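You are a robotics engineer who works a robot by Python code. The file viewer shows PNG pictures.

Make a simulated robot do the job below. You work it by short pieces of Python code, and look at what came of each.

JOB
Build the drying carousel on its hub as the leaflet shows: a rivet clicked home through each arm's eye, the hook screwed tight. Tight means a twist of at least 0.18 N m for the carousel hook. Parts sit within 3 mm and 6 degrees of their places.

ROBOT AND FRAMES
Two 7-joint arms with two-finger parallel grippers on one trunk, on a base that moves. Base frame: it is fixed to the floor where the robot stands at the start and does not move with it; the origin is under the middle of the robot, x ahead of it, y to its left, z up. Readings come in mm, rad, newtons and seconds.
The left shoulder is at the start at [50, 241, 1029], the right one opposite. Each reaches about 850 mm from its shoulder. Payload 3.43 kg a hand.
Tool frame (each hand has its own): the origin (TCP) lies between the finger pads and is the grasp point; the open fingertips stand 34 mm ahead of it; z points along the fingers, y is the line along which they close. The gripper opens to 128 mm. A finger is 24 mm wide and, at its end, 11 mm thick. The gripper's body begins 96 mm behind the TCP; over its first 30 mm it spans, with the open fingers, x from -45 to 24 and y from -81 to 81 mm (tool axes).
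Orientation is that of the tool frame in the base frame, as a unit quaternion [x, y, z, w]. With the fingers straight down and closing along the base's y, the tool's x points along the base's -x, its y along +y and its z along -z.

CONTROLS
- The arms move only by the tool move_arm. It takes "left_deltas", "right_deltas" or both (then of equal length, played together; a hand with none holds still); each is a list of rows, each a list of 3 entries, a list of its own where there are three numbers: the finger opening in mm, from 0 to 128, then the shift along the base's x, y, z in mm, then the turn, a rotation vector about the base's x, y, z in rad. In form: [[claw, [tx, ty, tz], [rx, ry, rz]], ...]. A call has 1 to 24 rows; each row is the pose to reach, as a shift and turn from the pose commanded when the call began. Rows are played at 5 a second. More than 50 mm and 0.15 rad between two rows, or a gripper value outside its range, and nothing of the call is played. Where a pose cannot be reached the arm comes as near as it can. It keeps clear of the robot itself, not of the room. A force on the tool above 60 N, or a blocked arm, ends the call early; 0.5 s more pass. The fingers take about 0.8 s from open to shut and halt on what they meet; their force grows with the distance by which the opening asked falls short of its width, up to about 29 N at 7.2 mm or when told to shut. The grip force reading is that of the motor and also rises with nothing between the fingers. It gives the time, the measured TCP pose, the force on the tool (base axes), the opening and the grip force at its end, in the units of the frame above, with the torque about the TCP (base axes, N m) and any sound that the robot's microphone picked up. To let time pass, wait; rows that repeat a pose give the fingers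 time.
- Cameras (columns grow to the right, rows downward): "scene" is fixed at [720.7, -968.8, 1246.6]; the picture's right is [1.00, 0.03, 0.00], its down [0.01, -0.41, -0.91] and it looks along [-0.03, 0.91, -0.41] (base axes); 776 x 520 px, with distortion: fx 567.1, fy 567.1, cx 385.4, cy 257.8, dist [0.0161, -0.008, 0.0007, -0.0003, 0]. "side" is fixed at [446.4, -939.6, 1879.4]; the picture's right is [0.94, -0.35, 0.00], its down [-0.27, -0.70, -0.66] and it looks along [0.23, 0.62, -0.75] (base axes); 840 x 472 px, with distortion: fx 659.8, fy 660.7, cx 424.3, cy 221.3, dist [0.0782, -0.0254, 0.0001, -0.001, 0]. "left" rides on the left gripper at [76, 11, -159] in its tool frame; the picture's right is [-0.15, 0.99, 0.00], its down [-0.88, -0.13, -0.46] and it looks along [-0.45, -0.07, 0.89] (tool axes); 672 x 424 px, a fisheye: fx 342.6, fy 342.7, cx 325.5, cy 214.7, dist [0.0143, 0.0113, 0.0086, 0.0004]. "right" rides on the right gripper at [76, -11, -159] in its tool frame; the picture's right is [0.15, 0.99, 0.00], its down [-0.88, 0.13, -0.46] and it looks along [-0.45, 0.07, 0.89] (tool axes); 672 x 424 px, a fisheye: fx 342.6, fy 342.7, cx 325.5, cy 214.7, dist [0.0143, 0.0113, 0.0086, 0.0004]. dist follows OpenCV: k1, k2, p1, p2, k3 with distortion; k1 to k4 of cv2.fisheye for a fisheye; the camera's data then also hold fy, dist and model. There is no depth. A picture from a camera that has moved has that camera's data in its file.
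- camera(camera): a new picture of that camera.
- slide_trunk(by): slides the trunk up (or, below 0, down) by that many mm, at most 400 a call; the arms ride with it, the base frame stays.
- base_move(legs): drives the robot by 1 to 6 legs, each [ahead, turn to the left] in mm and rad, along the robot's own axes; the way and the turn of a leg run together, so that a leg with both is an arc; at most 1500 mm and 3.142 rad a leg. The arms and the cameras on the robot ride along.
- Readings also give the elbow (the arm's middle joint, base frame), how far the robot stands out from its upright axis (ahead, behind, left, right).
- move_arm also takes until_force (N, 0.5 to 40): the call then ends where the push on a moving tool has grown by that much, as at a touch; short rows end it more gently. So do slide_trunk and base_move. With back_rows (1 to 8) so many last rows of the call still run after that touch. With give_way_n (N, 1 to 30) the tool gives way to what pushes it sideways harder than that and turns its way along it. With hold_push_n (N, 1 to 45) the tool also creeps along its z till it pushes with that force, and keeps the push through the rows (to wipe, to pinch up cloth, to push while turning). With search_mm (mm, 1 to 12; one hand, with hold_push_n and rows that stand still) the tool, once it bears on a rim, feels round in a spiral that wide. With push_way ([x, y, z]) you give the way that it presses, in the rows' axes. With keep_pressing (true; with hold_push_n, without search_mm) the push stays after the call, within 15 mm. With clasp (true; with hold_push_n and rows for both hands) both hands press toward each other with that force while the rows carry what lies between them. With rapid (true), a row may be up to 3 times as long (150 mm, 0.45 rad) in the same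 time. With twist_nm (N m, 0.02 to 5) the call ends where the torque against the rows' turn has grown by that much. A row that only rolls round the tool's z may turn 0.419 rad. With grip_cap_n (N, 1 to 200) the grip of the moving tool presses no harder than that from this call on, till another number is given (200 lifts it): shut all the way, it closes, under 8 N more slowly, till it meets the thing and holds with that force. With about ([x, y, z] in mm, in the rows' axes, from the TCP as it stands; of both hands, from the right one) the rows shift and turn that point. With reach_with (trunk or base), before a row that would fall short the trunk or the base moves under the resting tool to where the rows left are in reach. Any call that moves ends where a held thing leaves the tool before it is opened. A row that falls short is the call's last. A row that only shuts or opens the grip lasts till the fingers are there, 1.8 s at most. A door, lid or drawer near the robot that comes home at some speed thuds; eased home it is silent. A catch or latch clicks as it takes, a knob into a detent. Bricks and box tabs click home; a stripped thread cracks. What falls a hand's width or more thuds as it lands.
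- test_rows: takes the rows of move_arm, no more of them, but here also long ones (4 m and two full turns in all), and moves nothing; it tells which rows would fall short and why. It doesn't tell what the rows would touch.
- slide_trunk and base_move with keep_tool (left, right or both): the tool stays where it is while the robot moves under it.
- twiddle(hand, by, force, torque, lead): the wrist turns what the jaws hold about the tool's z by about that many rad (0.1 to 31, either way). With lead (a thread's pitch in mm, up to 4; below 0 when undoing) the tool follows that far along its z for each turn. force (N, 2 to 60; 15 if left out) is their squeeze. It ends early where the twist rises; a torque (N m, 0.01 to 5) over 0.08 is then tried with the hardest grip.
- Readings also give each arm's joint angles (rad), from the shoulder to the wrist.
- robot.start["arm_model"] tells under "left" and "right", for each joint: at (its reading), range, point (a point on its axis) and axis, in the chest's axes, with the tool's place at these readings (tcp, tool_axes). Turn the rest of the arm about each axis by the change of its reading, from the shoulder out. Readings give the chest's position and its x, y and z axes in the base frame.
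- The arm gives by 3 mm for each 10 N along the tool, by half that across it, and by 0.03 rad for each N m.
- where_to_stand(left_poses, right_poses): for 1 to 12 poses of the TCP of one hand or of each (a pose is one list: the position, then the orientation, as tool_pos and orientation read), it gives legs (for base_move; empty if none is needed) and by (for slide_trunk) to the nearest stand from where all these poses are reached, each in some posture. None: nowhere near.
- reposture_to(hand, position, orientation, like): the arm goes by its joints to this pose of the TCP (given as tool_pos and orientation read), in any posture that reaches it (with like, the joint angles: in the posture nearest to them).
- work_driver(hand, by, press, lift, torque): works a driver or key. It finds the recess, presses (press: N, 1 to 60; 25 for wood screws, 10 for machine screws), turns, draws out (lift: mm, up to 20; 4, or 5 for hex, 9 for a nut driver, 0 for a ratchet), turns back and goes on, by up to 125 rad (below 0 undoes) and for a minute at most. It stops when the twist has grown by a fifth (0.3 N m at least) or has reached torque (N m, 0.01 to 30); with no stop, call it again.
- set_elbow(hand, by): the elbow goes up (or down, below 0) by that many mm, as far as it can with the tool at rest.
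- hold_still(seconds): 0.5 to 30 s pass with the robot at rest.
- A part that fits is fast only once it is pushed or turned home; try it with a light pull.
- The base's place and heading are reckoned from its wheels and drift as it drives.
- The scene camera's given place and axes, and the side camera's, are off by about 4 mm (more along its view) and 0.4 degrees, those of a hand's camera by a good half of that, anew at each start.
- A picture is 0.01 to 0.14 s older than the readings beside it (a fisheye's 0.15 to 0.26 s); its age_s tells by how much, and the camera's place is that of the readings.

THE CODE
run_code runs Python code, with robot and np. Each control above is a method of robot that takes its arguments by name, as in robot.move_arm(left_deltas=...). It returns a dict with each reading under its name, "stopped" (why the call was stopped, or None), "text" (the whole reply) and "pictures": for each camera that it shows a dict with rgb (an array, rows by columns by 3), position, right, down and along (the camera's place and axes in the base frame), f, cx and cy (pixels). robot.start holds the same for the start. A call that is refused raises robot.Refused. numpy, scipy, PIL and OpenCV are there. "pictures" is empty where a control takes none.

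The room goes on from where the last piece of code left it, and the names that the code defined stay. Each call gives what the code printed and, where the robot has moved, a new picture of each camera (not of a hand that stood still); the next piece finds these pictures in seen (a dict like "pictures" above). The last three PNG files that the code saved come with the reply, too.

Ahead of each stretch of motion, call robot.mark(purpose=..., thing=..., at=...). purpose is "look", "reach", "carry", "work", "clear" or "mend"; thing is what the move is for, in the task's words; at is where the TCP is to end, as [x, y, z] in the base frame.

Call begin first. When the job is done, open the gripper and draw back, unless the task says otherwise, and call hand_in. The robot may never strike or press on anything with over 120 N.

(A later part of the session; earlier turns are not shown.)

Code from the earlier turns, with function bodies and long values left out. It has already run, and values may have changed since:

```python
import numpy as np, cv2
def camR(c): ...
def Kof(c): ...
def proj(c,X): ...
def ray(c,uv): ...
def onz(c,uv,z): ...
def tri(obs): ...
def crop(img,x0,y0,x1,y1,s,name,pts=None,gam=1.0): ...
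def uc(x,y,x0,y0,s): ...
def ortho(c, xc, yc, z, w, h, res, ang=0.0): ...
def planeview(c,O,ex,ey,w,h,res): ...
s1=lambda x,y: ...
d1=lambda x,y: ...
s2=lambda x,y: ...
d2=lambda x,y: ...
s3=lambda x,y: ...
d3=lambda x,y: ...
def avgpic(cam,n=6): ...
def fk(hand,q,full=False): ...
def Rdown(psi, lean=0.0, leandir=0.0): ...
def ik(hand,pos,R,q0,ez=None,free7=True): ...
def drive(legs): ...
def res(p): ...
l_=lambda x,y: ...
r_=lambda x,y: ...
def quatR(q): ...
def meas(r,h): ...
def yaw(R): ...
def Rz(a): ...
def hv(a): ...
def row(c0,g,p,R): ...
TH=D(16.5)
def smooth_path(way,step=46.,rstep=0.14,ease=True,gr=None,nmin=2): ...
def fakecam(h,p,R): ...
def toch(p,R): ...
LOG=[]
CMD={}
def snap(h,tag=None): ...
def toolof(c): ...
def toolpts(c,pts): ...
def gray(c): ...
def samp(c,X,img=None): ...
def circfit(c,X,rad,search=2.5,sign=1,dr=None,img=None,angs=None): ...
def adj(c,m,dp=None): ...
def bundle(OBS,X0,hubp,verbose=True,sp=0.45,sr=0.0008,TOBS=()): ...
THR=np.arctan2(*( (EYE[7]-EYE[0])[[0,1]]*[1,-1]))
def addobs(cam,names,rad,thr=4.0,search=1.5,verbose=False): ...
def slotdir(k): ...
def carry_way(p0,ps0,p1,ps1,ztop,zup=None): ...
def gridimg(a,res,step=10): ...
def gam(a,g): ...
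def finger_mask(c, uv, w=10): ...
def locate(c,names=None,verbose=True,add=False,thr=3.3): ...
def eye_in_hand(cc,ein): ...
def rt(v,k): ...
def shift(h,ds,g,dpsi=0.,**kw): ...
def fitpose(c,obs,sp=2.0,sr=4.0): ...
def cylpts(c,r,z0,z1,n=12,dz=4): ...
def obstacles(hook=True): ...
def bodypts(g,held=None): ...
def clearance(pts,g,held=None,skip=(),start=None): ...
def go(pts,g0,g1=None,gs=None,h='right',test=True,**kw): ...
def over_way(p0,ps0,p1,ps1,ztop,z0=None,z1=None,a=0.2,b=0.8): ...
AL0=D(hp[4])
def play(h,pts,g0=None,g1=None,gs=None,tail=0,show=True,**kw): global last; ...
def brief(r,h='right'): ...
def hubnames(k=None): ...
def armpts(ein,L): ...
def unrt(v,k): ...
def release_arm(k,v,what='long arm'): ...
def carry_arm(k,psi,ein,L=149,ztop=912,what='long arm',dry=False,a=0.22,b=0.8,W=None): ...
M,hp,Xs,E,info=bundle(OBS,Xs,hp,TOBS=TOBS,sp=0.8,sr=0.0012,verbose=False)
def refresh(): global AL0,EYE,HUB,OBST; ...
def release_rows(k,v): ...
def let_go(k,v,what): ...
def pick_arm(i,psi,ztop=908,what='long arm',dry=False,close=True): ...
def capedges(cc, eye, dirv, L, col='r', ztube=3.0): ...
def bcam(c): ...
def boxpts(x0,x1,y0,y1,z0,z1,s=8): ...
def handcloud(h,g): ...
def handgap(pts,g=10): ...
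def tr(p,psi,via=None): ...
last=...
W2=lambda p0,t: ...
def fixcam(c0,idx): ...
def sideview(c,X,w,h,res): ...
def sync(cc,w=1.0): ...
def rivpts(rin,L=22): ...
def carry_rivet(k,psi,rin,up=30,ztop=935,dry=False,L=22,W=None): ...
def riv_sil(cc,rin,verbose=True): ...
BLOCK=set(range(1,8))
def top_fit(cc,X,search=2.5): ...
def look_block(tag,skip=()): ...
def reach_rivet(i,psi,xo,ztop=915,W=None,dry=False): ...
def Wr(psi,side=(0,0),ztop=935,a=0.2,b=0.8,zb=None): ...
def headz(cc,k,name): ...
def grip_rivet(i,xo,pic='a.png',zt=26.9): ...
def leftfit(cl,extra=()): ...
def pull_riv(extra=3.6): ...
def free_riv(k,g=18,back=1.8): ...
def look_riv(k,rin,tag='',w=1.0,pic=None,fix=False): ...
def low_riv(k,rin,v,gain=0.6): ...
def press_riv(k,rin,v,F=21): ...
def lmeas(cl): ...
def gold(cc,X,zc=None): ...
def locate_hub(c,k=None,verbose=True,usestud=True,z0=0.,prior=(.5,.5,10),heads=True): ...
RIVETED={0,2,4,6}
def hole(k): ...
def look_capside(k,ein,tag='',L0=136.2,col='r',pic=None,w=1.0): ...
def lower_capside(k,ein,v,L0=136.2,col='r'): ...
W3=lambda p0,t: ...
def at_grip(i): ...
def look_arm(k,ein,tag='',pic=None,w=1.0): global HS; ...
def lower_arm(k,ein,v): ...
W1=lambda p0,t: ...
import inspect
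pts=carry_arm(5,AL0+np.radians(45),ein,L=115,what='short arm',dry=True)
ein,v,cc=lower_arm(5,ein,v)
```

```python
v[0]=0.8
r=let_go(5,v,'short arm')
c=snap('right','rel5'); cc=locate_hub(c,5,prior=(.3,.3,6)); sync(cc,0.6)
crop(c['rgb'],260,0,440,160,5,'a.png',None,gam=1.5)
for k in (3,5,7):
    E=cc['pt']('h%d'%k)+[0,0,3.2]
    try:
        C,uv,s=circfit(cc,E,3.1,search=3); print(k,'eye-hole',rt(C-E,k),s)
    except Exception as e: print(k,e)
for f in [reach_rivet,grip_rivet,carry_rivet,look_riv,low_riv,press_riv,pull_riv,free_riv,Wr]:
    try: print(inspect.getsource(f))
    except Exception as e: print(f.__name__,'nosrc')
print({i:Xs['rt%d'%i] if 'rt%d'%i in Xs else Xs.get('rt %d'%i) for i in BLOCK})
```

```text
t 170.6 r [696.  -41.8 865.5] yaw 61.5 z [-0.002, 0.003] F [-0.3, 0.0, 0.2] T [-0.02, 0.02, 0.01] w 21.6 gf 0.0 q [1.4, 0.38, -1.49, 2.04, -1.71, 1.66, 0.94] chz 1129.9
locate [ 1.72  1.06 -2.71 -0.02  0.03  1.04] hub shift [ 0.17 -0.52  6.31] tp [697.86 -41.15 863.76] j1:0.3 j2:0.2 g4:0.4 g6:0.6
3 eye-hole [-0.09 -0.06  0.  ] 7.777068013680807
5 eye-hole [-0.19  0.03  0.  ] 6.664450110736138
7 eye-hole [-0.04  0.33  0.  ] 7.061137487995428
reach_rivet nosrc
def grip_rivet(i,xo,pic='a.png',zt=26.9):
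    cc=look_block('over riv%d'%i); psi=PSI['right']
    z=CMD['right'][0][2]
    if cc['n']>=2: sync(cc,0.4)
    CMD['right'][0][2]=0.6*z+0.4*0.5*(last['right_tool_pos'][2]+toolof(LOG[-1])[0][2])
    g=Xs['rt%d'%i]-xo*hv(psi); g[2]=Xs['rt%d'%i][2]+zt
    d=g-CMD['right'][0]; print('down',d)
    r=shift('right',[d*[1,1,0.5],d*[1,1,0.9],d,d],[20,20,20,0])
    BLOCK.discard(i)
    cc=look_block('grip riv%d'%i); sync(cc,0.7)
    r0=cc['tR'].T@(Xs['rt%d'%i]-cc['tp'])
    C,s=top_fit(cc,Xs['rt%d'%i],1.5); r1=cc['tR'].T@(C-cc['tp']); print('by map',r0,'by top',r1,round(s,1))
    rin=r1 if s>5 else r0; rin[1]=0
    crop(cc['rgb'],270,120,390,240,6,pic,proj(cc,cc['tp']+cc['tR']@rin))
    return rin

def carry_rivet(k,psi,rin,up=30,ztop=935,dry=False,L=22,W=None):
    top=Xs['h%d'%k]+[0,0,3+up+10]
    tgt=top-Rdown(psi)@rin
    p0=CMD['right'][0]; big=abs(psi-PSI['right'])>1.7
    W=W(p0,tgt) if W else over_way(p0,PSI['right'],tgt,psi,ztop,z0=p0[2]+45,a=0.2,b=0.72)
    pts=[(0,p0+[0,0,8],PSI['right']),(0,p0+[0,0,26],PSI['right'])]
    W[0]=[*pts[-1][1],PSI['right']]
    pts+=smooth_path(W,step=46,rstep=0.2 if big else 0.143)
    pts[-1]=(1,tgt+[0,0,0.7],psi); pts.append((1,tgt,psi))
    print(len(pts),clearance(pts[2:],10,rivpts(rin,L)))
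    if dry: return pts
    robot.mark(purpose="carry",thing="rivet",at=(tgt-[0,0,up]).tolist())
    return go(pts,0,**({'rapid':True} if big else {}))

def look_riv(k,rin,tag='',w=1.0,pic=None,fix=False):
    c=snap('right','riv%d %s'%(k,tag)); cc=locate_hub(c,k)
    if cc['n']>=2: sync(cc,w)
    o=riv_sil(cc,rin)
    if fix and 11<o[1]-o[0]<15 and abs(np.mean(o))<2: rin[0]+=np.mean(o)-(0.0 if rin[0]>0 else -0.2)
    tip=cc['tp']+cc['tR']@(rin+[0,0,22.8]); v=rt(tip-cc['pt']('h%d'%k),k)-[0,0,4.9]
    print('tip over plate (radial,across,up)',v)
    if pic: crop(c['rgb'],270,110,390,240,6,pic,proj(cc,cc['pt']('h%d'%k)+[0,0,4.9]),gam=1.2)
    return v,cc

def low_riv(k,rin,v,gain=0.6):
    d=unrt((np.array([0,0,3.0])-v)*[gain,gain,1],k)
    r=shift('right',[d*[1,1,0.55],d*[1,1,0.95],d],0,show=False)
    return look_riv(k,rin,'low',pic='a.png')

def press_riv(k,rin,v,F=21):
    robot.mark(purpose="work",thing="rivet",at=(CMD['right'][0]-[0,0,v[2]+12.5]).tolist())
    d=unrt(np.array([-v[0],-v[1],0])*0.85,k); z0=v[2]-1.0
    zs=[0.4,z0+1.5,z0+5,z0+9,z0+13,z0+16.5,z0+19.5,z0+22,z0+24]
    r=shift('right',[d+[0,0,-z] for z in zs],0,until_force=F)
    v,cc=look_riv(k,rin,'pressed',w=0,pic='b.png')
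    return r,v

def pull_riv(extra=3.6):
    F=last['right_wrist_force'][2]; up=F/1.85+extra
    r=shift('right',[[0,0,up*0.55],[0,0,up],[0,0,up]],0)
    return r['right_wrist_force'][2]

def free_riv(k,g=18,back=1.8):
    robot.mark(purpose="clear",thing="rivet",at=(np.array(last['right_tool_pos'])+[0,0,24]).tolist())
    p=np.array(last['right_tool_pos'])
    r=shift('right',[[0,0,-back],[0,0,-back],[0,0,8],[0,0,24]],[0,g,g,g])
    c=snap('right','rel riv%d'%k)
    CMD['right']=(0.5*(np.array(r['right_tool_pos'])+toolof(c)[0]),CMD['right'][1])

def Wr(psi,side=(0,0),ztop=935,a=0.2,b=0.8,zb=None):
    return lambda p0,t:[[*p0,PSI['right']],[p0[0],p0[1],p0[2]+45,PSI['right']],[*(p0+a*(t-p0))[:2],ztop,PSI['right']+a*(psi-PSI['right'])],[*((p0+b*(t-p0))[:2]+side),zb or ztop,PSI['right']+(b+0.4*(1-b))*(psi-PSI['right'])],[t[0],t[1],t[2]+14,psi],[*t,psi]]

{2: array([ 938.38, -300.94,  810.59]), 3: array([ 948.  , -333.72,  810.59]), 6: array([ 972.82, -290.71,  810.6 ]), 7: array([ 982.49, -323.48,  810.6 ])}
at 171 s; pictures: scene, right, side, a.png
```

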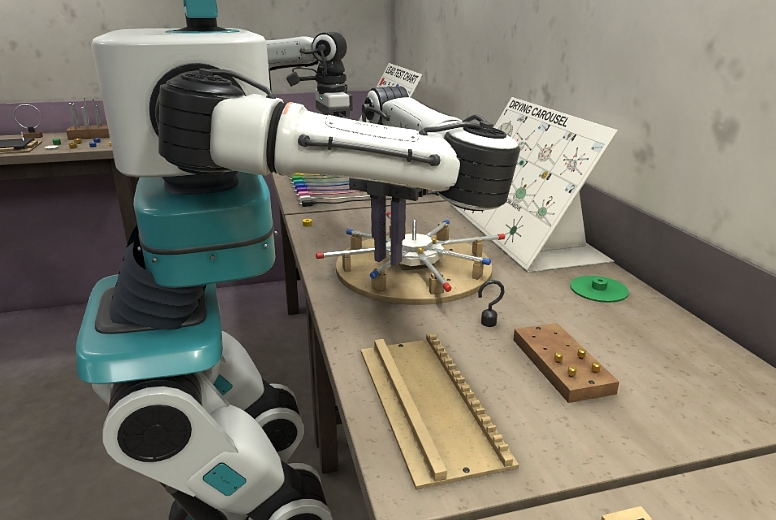

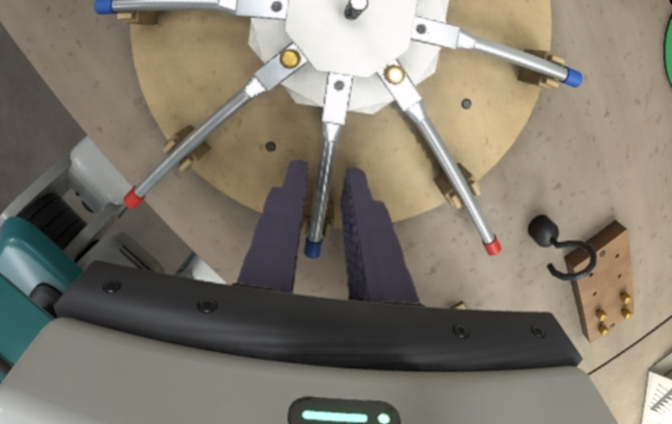

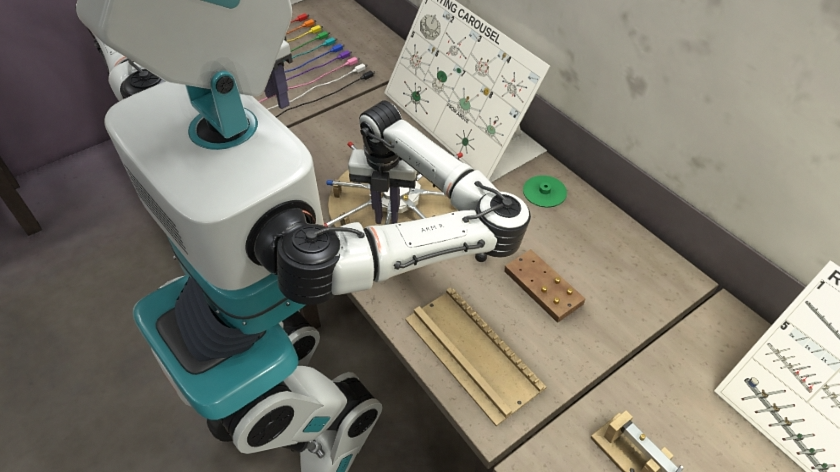

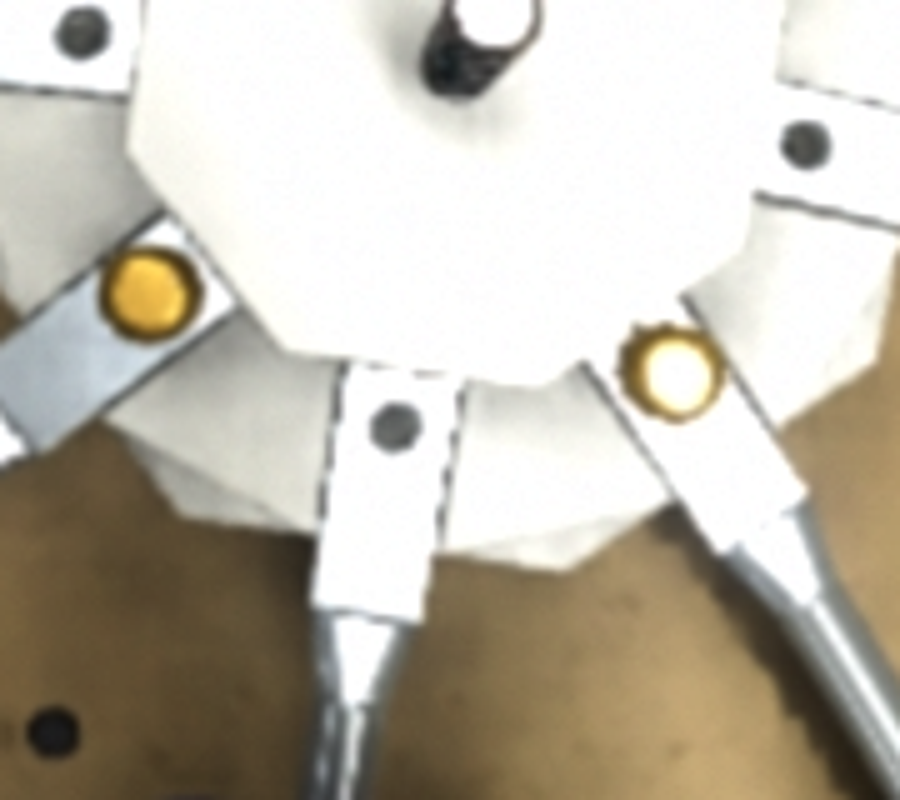

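```python
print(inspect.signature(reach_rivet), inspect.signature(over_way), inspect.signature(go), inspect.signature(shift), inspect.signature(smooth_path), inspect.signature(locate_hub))
pts=reach_rivet(2,TH,7.3,dry=True)
for t,p,q in pts: print(p.round(0),round(np.degrees(q),1))
```

```text
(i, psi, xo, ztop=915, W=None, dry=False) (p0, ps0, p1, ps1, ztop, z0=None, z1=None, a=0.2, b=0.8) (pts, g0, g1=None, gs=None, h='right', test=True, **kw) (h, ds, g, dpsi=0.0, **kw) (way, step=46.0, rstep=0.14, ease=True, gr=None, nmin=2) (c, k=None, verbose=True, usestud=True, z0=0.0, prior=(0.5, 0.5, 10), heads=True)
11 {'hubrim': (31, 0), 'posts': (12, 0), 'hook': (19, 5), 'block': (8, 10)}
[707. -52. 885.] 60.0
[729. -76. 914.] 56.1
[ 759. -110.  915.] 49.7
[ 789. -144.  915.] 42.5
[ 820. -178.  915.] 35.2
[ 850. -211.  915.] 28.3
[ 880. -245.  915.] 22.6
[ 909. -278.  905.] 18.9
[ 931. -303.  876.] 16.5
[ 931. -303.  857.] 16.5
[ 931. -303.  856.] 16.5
at 171 s; pictures: none, as the robot has not moved
```

```python
r=reach_rivet(2,TH,7.3,ztop=918)
rin=grip_rivet(2,7.3)
print(rin)
pts=carry_rivet(5,AL0+np.radians(45),rin,up=27,L=14,W=Wr(AL0+np.radians(45),(0,0),ztop=925,b=0.8,zb=920),dry=True)
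for t,p,q in pts: print(p.round(0),round(np.degrees(q),1))
```

```text
11 {'hubrim': (31, 0), 'posts': (12, 0), 'hook': (22, 5), 'block': (8, 10)}
t 173.3 r [ 930.9 -303.6  857. ] yaw 16.4 z [-0.0, 0.002] F [0.1, 0.5, 0.7] T [0.02, -0.01, 0.0] w 19.5 gf 0.0 q [1.34, 1.11, -1.38, 1.69, -1.67, 1.57, 0.65] chz 1129.5
locate dp [-0.4  -0.66  0.67 -0.01  0.01 -0.35] tp [ 931.98 -303.31  858.55] yaw 16.52 rscr0:0.2 rscr1:0.2 rt3:0.1 rt6:0.1 rt7:0.1
down [ -0.24   0.12 -19.02]
t 174.7 r [ 930.9 -302.7  838.1] yaw 16.6 z [-0.0, 0.002] F [-0.1, 0.7, 0.2] T [0.06, 0.02, -0.01] w 9.5 gf 28.8 q [1.3, 1.1, -1.39, 1.68, -1.7, 1.52, 0.64] chz 1129.5
locate dp [-0.79 -1.49  0.43 -0.1  -0.02 -0.61] tp [ 932.16 -303.88  838.84] yaw 16.53 rscr0:0.4 rscr1:0.2 rt3:0.2 rt6:0.1 rt7:0.1
by map [ 6.78 -0.96 28.26] by top [ 8.43  1.35 28.25] 0.9
[ 6.78  0.   28.26]
14 {'stud': (31, 10), 'boss': (6, 10), 'hubrim': (11, 10), 'posts': (39, 6), 'hook': (10, 3), 'block': (28, 0)}
[ 932. -304.  846.] 16.5
[ 932. -304.  864.] 16.5
[ 932. -303.  888.] 16.6
[ 913. -277.  914.] 20.4
[ 890. -243.  925.] 25.4
[ 866. -208.  925.] 31.3
[ 842. -172.  924.] 37.7
[ 818. -137.  923.] 44.1
[ 794. -102.  922.] 50.0
[770. -67. 921.] 55.0
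[746. -32. 918.] 58.5
[723.   2. 909.] 61.3
[721.   5. 891.] 61.5
[721.   5. 891.] 61.5
at 175 s; pictures: scene, right, side, a.png
```

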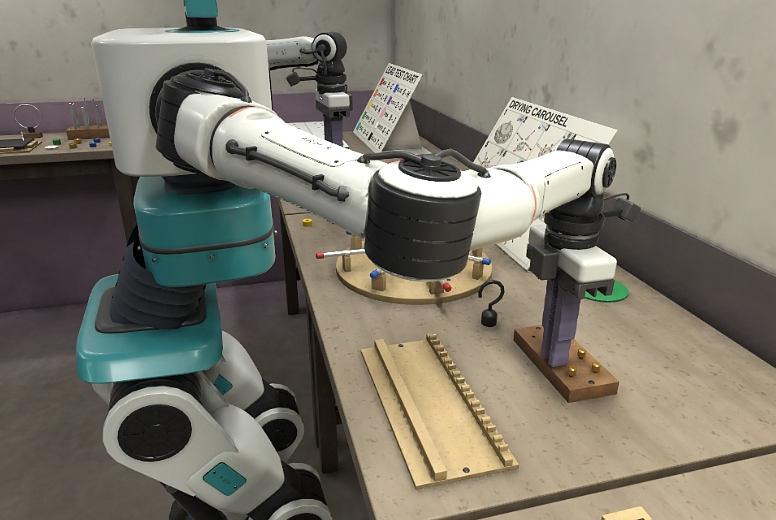

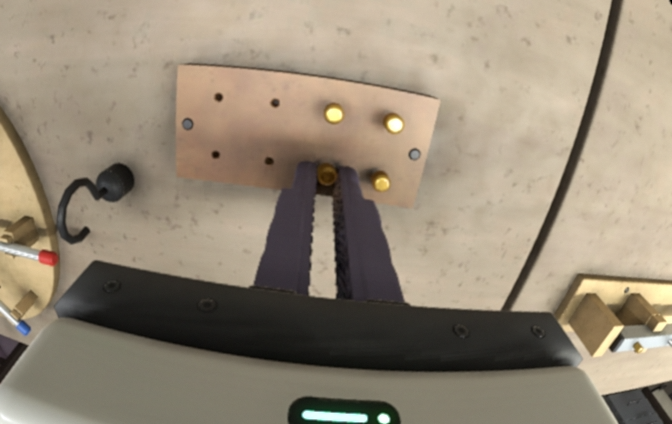

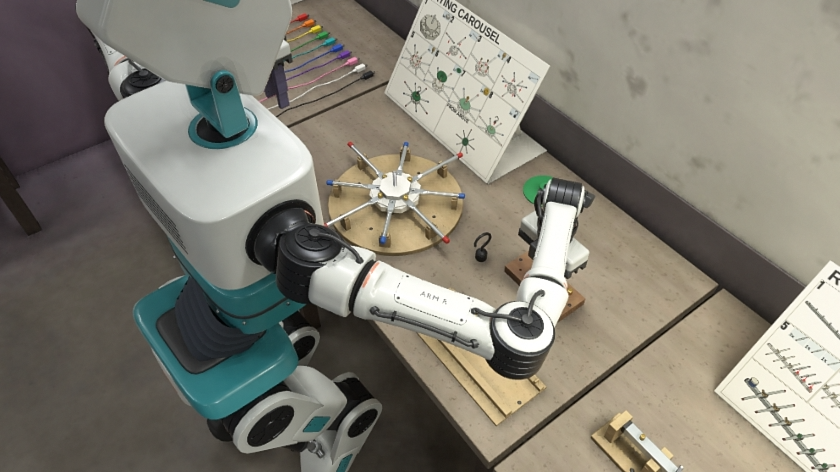

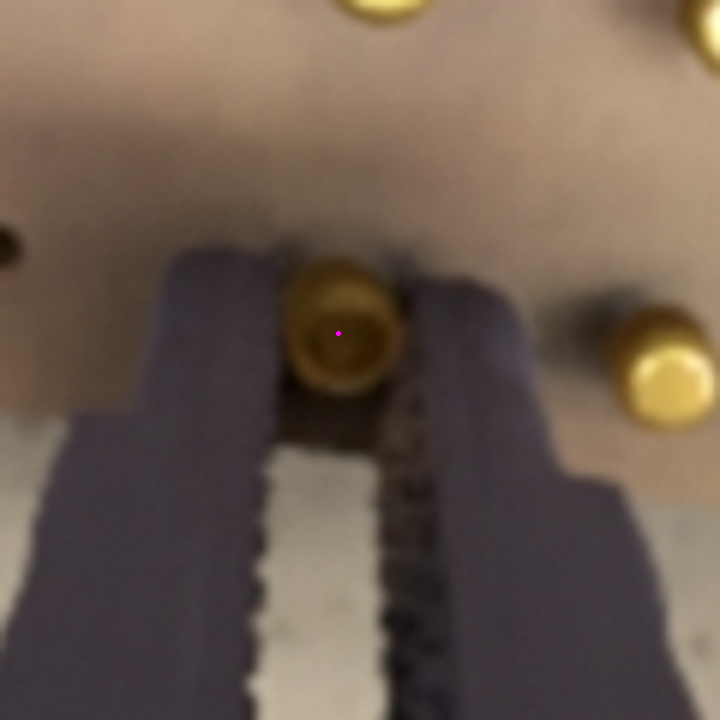

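```python
psi=AL0+np.radians(45)
r=carry_rivet(5,psi,rin,up=27,L=14,W=Wr(psi,(0,0),ztop=933,b=0.8,zb=920))
v,cc=look_riv(5,rin,'hover',w=0.6,fix=True); print(rin)
v,cc=low_riv(5,rin,v)
```

```text
14 {'stud': (31, 10), 'boss': (6, 10), 'hubrim': (11, 10), 'hook': (16, 4), 'block': (29, 0)}
t 177.8 r [719.6   5.9 891. ] yaw 61.2 z [0.001, 0.003] F [0.2, -0.5, -0.9] T [-0.04, 0.03, -0.03] w 9.5 gf 29.0 q [1.45, 0.25, -1.45, 1.82, -1.67, 1.69, 0.85] chz 1128.4
locate [-0.14 -0.12  2.2   1.05  0.28  0.11] hub shift [ 0.07 -0.32  1.94] tp [721.07   5.83 892.41] j1:0.2 j2:0.2 j3:0.1 stud:0.7 g0:0.8 g2:0.7 g4:0.7 g6:0.3
sil [-7.05  6.15] mid -0.45
tip over plate (radial,across,up) [-0.96 -1.21 14.25]
[ 6.33  0.   28.26]
locate [-0.87 -0.88  1.2   0.94  0.35  0.38] hub shift [ 0.14 -0.36  0.11] tp [721.69   4.55 880.87] j1:0.3 j2:0.3 j3:0.1 stud:0.5 g0:0.8 g2:0.7 g4:0.8 g6:0.5
sil [-6.75  6.5 ] mid -0.12
tip over plate (radial,across,up) [-0.09 -0.08  2.7 ]
at 179 s; pictures: scene, right, side, a.png
```

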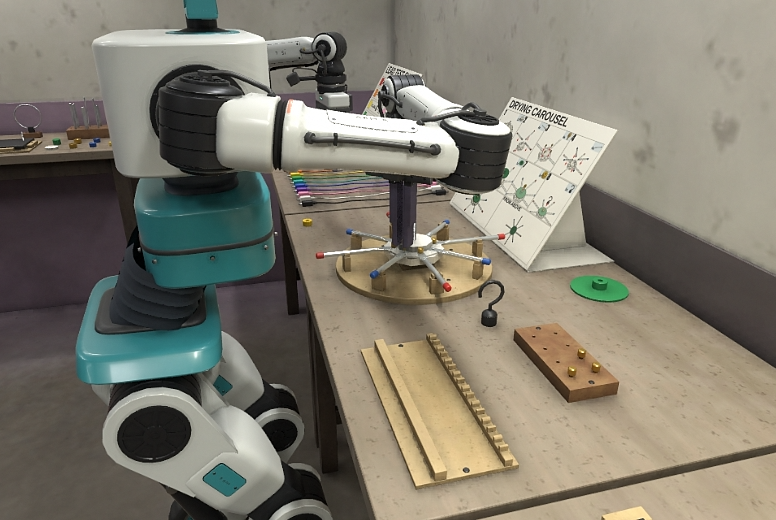

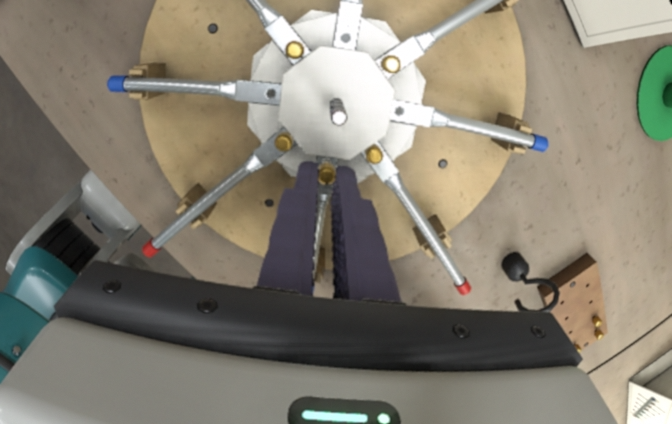

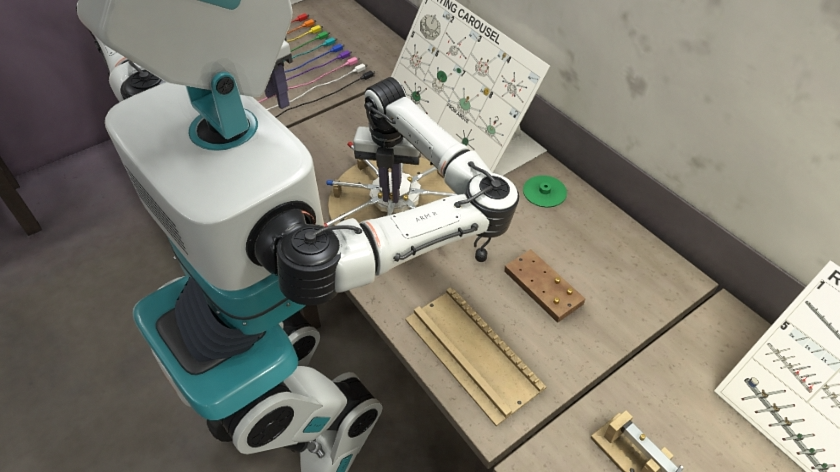

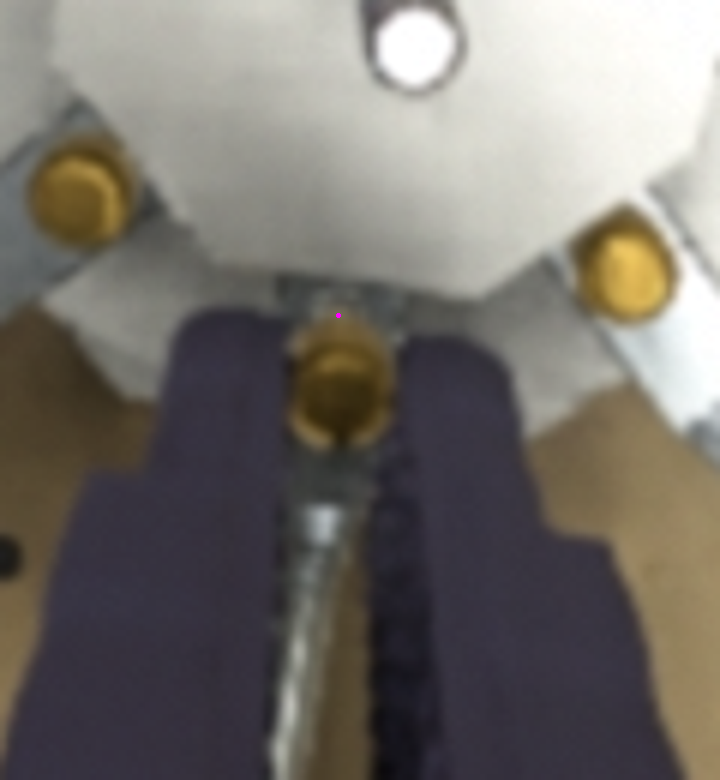

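```python
r,v=press_riv(5,rin,v)
```

```text
t 180.6 r [720.1   2.8 862. ] yaw 61.2 z [0.005, 0.003] F [-0.4, -5.0, 18.6] T [-0.11, -0.02, -0.02] w 9.5 gf 28.7 q [1.4, 0.26, -1.49, 1.82, -1.73, 1.65, 0.84] chz 1127.9
   >> heard: snap
locate [-0.15 -1.12  0.21 -0.63  1.99  0.21] hub shift [-1.16 -1.48 -3.59] tp [720.9    4.33 862.13] j1:0.3 j2:0.3 j3:0.1 stud:2.7 g0:1.8 g2:0.3 g4:1.4 g6:0.7
sil [-6.9   4.85] mid -1.02
tip over plate (radial,across,up) [ -1.14   0.2  -16.04]
at 181 s; pictures: scene, right, side, b.png
```

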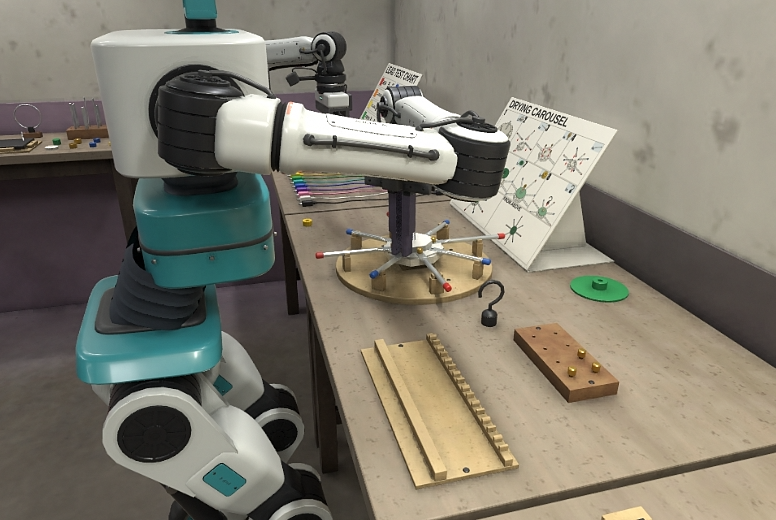

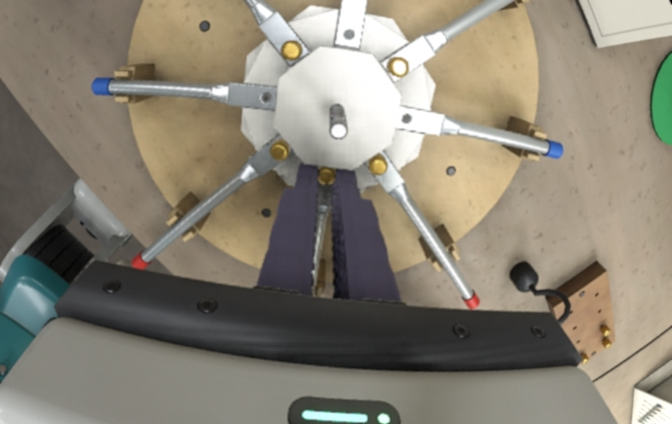

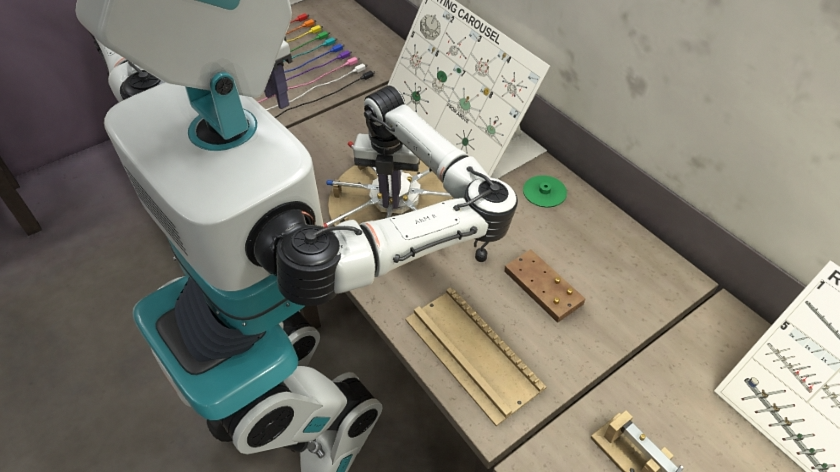

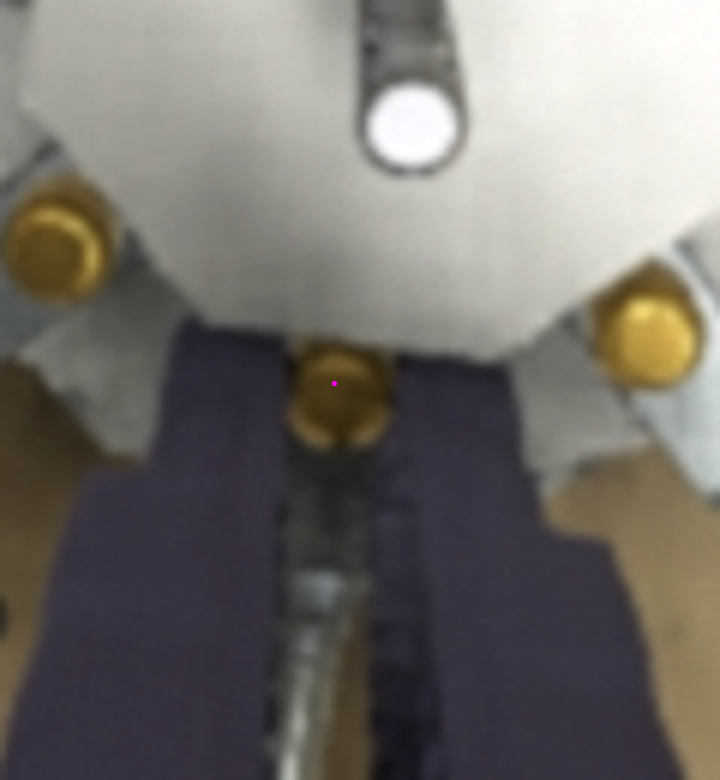

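```python
F=pull_riv(3.5)
v,cc=look_riv(5,rin,'pull',w=0)
print(F)
if F<-1.0 and v[2]<-9:
    free_riv(5,g=17); RIVETED.add(5)
    c=LOG[-1]; cc=locate_hub(c,5)
    crop(c['rgb'],230,10,440,210,4,'a.png',None,gam=1.2)
    for k in (1,3,7):
        E=cc['pt']('h%d'%k)+[0,0,3.2]
        C,uv,s=circfit(cc,E,3.1,search=3); print(k,'eye-hole',rt(C-E,k),s)
```

```text
t 181.3 r [721.5   3.2 865.2] yaw 61.3 z [-0.0, 0.004] F [1.5, 2.5, -4.8] T [0.05, -0.09, 0.03] w 9.5 gf 28.8 q [1.41, 0.26, -1.48, 1.83, -1.72, 1.65, 0.84] chz 1126.5
locate [-0.46 -0.   -3.04  1.54  0.39  0.75] hub shift [  0.16  -0.31 -11.17] tp [721.23   4.52 863.52] j1:0.3 j2:0.3 j3:0.1 stud:1.1 g0:0.8 g2:0.9 g4:0.7 g6:0.6
sil [-7.   5.1] mid -0.95
tip over plate (radial,across,up) [  0.11  -0.05 -14.64]
-4.8
t 183.0 r [722.3   4.2 892.8] yaw 61.2 z [0.002, -0.003] F [0.0, 0.4, 1.0] T [-0.02, -0.01, 0.0] w 16.6 gf 0.0 q [1.45, 0.25, -1.44, 1.82, -1.66, 1.7, 0.85] chz 1126.8
locate [ 0.74  0.7   0.31  1.03  0.18 -0.37] hub shift [ 0.09 -0.15 -3.31] tp [722.03   5.34 892.34] j1:0.2 j3:0.1 stud:1.0 g0:0.8 g2:0.7 g4:0.5 g6:0.4
1 eye-hole [-0.51 -0.17  0.  ] 5.431904351253045
3 eye-hole [-0.15  0.68  0.  ] 5.529696222040624
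7 eye-hole [ 0.32 -0.08  0.  ] 5.675759775539809
at 183 s; pictures: scene, right, side, a.png
```

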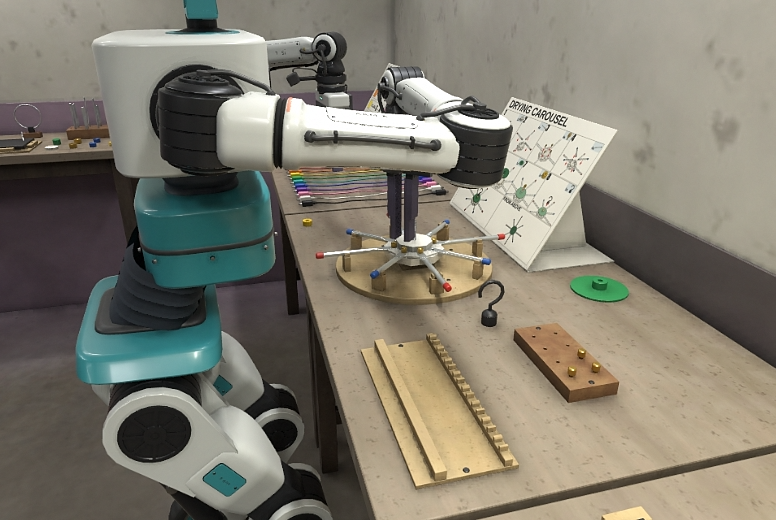

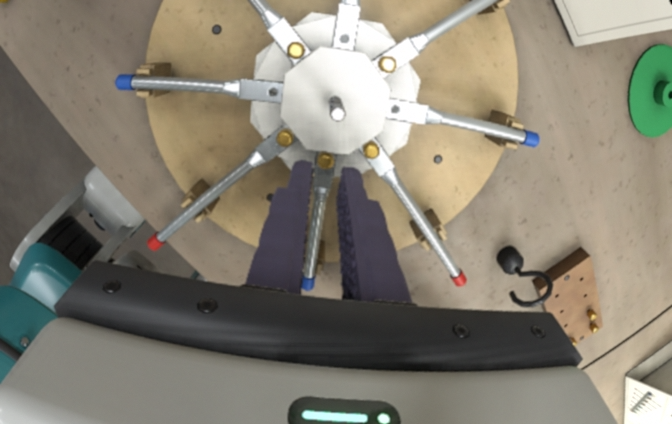

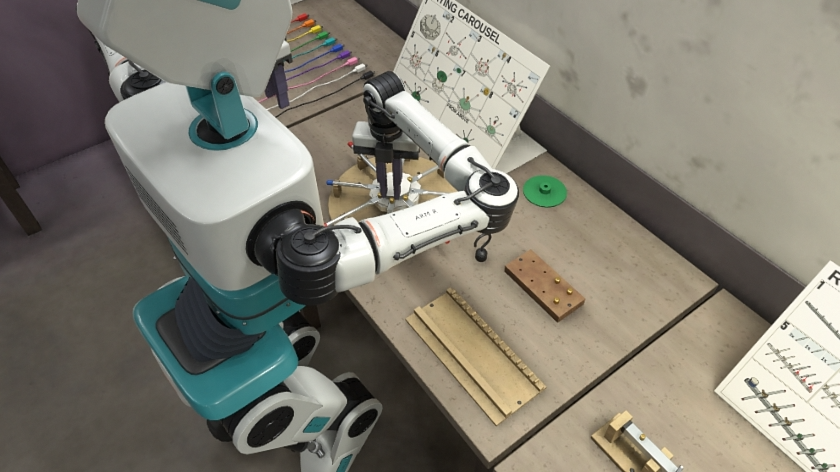

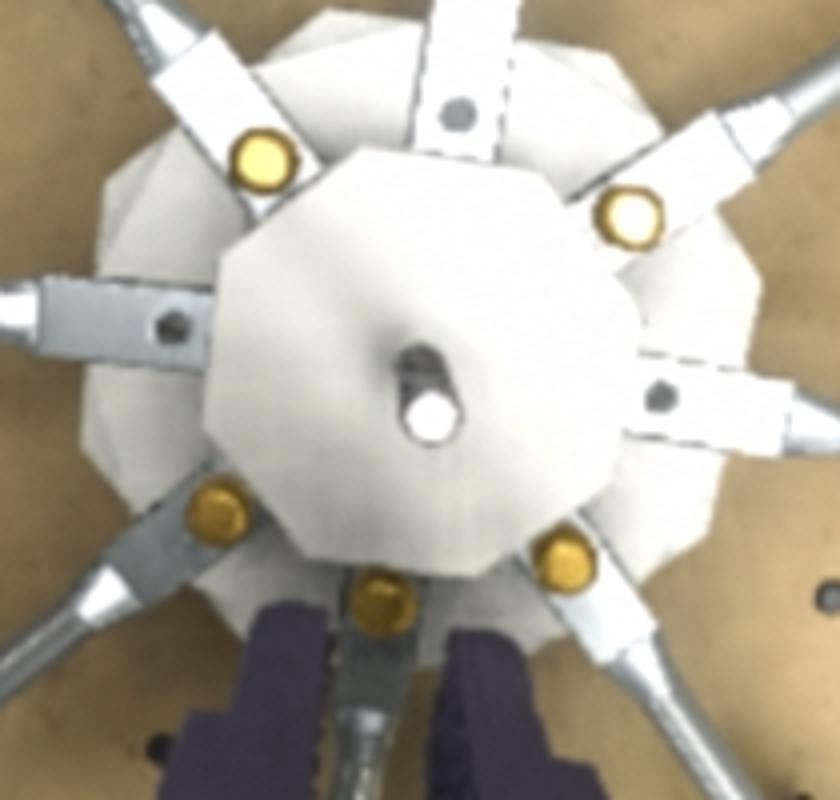

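```python
pts=reach_rivet(3,TH,-7,ztop=920,dry=True)
for t,p,q in pts: print(p.round(0),round(np.degrees(q),1))
r=reach_rivet(3,TH,-7,ztop=920)
rin=grip_rivet(3,-7)
print(rin)
psi=AL0+np.radians(45)
pts=carry_rivet(1,psi,rin,up=27,L=14,W=Wr(psi,(12,0),ztop=933,b=0.8,zb=925),dry=True)
for t,p,q in pts: print(p.round(0),round(np.degrees(q),1))
```

```text
12 {'stud': (33, 0), 'boss': (23, 0), 'hubrim': (35, 0), 'hook': (24, 4), 'block': (8, 11)}
[734. -13. 905.] 59.5
[758. -47. 920.] 55.3
[783. -84. 920.] 49.8
[ 809. -122.  920.] 43.7
[ 835. -159.  920.] 37.3
[ 860. -196.  920.] 31.2
[ 886. -233.  920.] 25.7
[ 912. -270.  920.] 21.4
[ 936. -305.  906.] 18.5
[ 954. -331.  876.] 16.5
[ 955. -332.  857.] 16.5
[ 955. -332.  856.] 16.5
12 {'stud': (33, 0), 'boss': (23, 0), 'hubrim': (35, 0), 'hook': (24, 4), 'block': (8, 11)}
t 185.6 r [ 952.2 -333.2  854.6] yaw 16.6 z [0.002, 0.0] F [0.1, -0.6, -0.4] T [0.01, 0.0, 0.02] w 19.6 gf 0.0 q [1.33, 1.13, -1.36, 1.6, -1.67, 1.56, 0.53] chz 1126.2
locate dp [-0.42 -1.09  0.65 -0.03  0.   -0.07] tp [ 952.82 -332.16  854.86] yaw 16.45 rt6:0.2 rt7:0.2
down [  0.76   0.17 -17.81]
t 187.3 r [ 953.3 -331.6  836.7] yaw 16.6 z [0.002, 0.0] F [0.1, 0.1, -0.9] T [0.03, -0.02, 0.02] w 9.7 gf 29.1 q [1.32, 1.12, -1.4, 1.58, -1.68, 1.51, 0.53] chz 1127.7
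locate dp [-0.71 -0.71  0.33 -0.03  0.   -0.08] tp [ 954.65 -331.7   837.37] yaw 16.44 rt6:0.1 rt7:0.2
by map [-7.04  0.09 26.75] by top [-1.98  0.2  26.77] 0.7
[-7.04  0.   26.75]
16 {'stud': (19, 10), 'boss': (7, 11), 'hubrim': (11, 12), 'hook': (19, 4), 'block': (30, 0)}
[ 955. -332.  845.] 16.5
[ 955. -332.  863.] 16.5
[ 954. -331.  887.] 16.6
[ 942. -303.  916.] 19.5
[ 925. -266.  931.] 23.5
[ 908. -226.  933.] 28.0
[ 892. -186.  932.] 33.2
[ 877. -146.  932.] 38.6
[ 862. -105.  930.] 44.0
[847. -65. 929.] 49.1
[830. -25. 927.] 53.5
[811.  13. 924.] 56.9
[789.  51. 920.] 59.3
[768.  85. 908.] 61.4
[766.  88. 890.] 61.5
[766.  88. 889.] 61.5
at 187 s; pictures: scene, right, side, a.png
```

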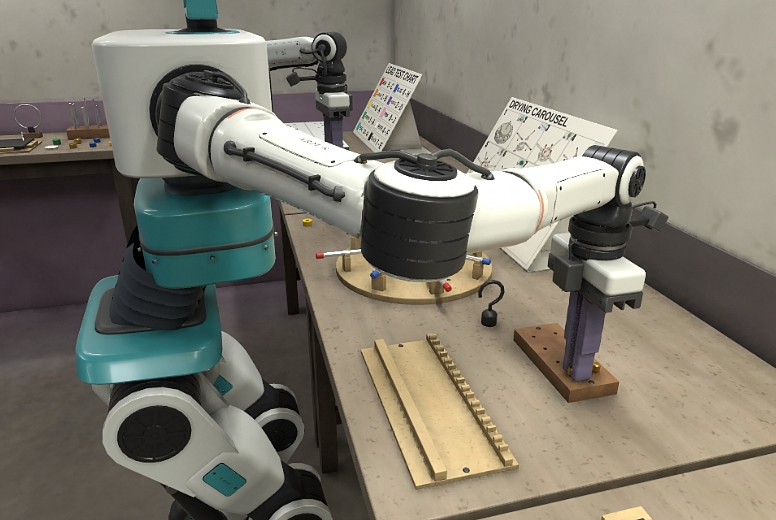

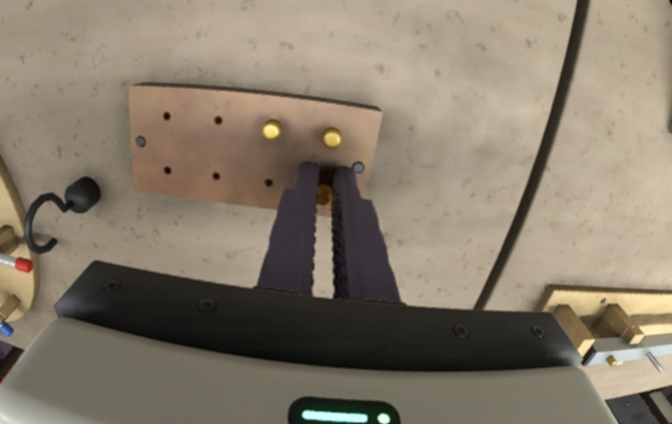

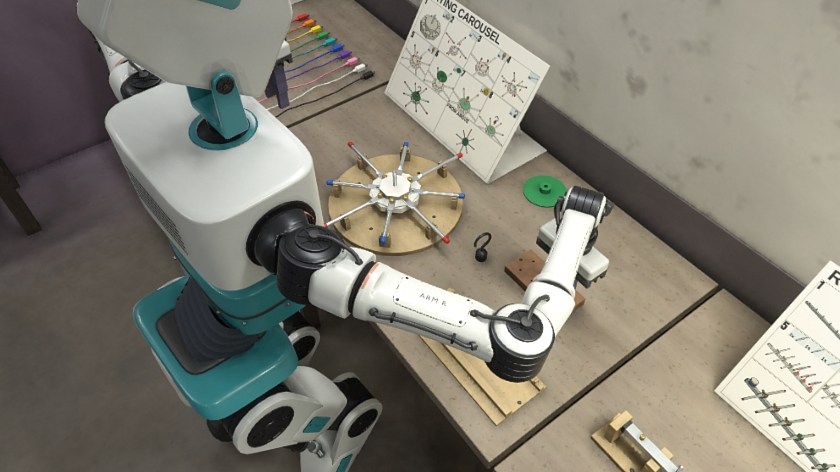

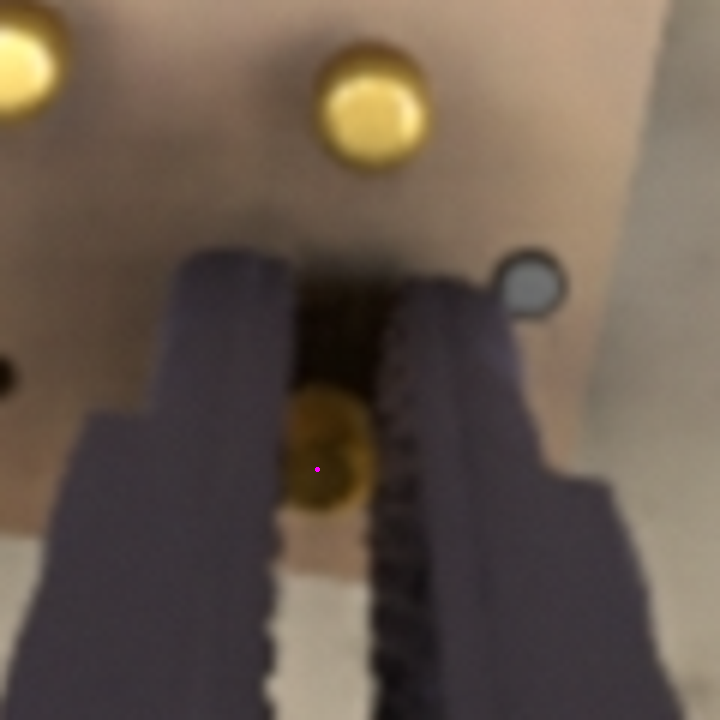

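```python
r=carry_rivet(1,psi,rin,up=27,L=14,W=Wr(psi,(12,0),ztop=933,b=0.8,zb=925))
v,cc=look_riv(1,rin,'hover',w=0.6,fix=True); print(rin)
v,cc=low_riv(1,rin,v)
```

```text
16 {'stud': (19, 10), 'boss': (7, 11), 'hubrim': (11, 12), 'hook': (19, 4), 'block': (30, 0)}
t 190.7 r [768.   86.8 889.4] yaw 61.6 z [-0.004, 0.002] F [0.3, -0.2, -0.5] T [0.01, 0.0, -0.01] w 9.7 gf 29.0 q [1.48, 0.02, -1.46, 1.36, -1.68, 1.66, 0.62] chz 1127.2
locate [-0.28  0.2   4.86 -0.22 -0.07  0.02] hub shift [ 0.17 -0.5   7.  ] tp [767.19  87.71 893.77] j0:0.1 j1:0.5 j3:0.1
sil [-7.15  6.55] mid -0.30
tip over plate (radial,across,up) [ 0.79 -0.34 17.08]
[-7.14  0.   26.75]
locate [ 0.06 -0.21 -0.23 -0.15 -0.1  -0.3 ] hub shift [ 0.17 -0.5   7.  ] tp [765.93  87.51 876.33] j0:0.1 j1:0.2 j3:0.2
sil [-7.05  6.5 ] mid -0.27
tip over plate (radial,across,up) [ 0.05  0.75 -0.37]
at 192 s; pictures: scene, right, side, a.png
```

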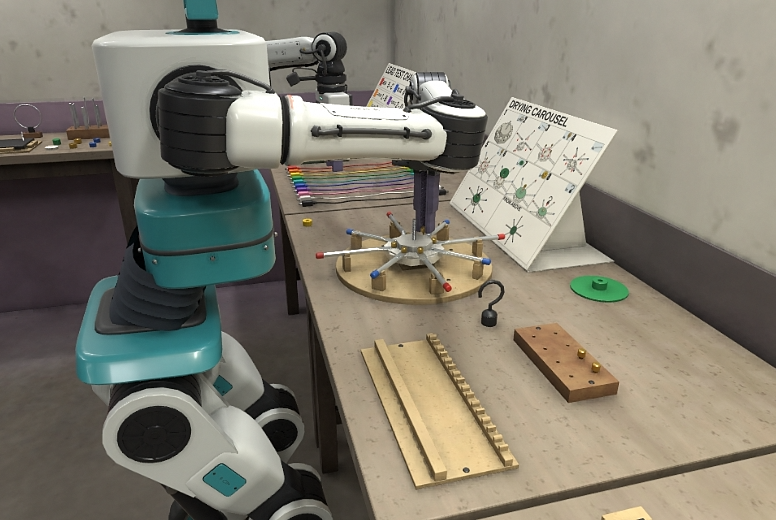

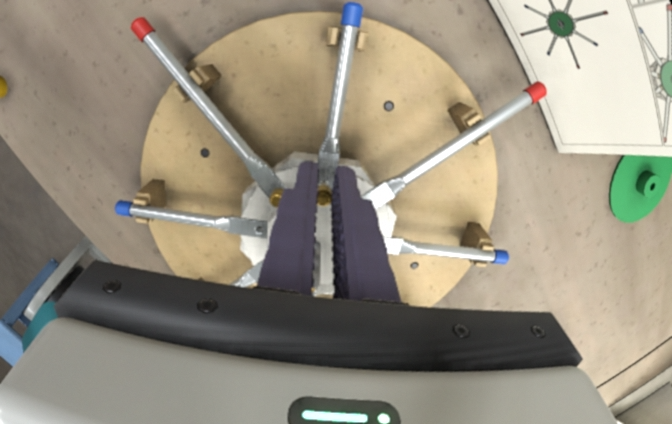

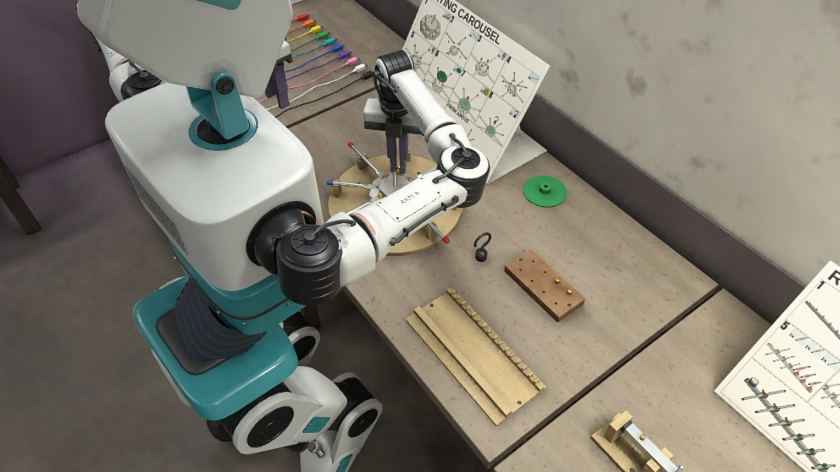

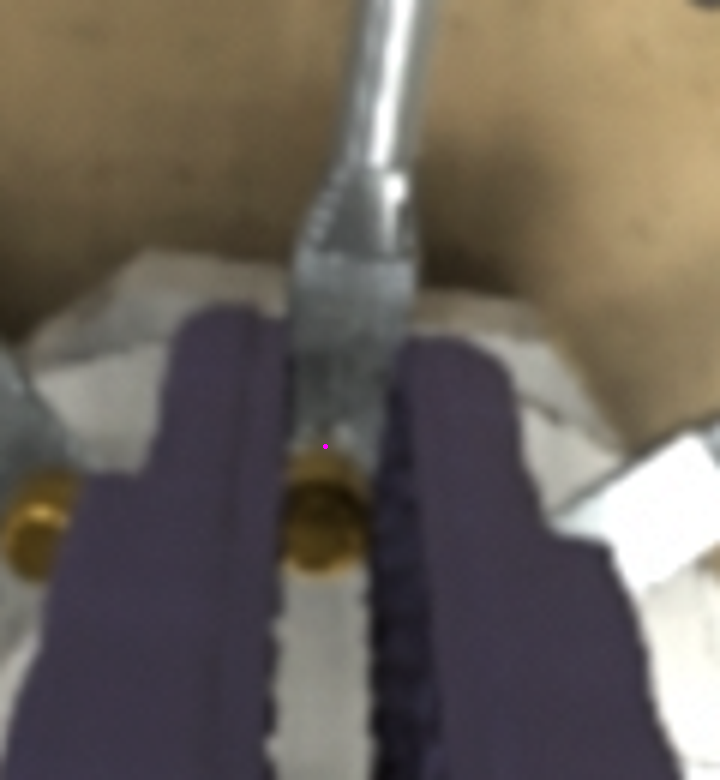

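```python
print(last['right_wrist_force'], last['right_tool_pos'])
HS=np.array([0.1,-0.25,0.0])
def press_riv2(k,rin,v,F=21):
    robot.mark(purpose="work",thing="rivet",at=(CMD['right'][0]-[0,0,v[2]+12.5]).tolist())
    d=unrt(np.array([-v[0],-v[1],0])*0.85,k); z0=v[2]-1.0
    zs=[min(0.4,max(z0+0.8,0))]+[z0+a for a in (1.5,5,9,13,16.5,19.5,22,24) if z0+a>0.5]
    r=shift('right',[d+[0,0,-z] for z in zs],0,until_force=F)
    v,cc=look_riv(k,rin,'pressed',w=0,pic='b.png')
    return r,v
r,v=press_riv2(1,rin,np.array([-0.1,0.8,-0.2]))
```

```text
[0.7, -0.6, 0.7] [766.7, 86.7, 874.8]
t 193.4 r [766.8  87.8 861.4] yaw 61.3 z [0.004, 0.0] F [1.1, 0.0, 20.1] T [-0.04, -0.02, 0.04] w 9.7 gf 29.8 q [1.44, 0.01, -1.5, 1.35, -1.72, 1.61, 0.61] chz 1127.6
   >> heard: snap
locate [ 0.14  0.31  0.52 -0.05 -0.05 -0.01] hub shift [ 0.1  -0.25  0.  ] tp [766.95  88.89 861.29] j0:0.1 j1:0.2 j3:0.1
sil [-8.   6.5] mid -0.75
tip over plate (radial,across,up) [  1.73   0.24 -15.44]
at 193 s; pictures: scene, right, side, b.png
```

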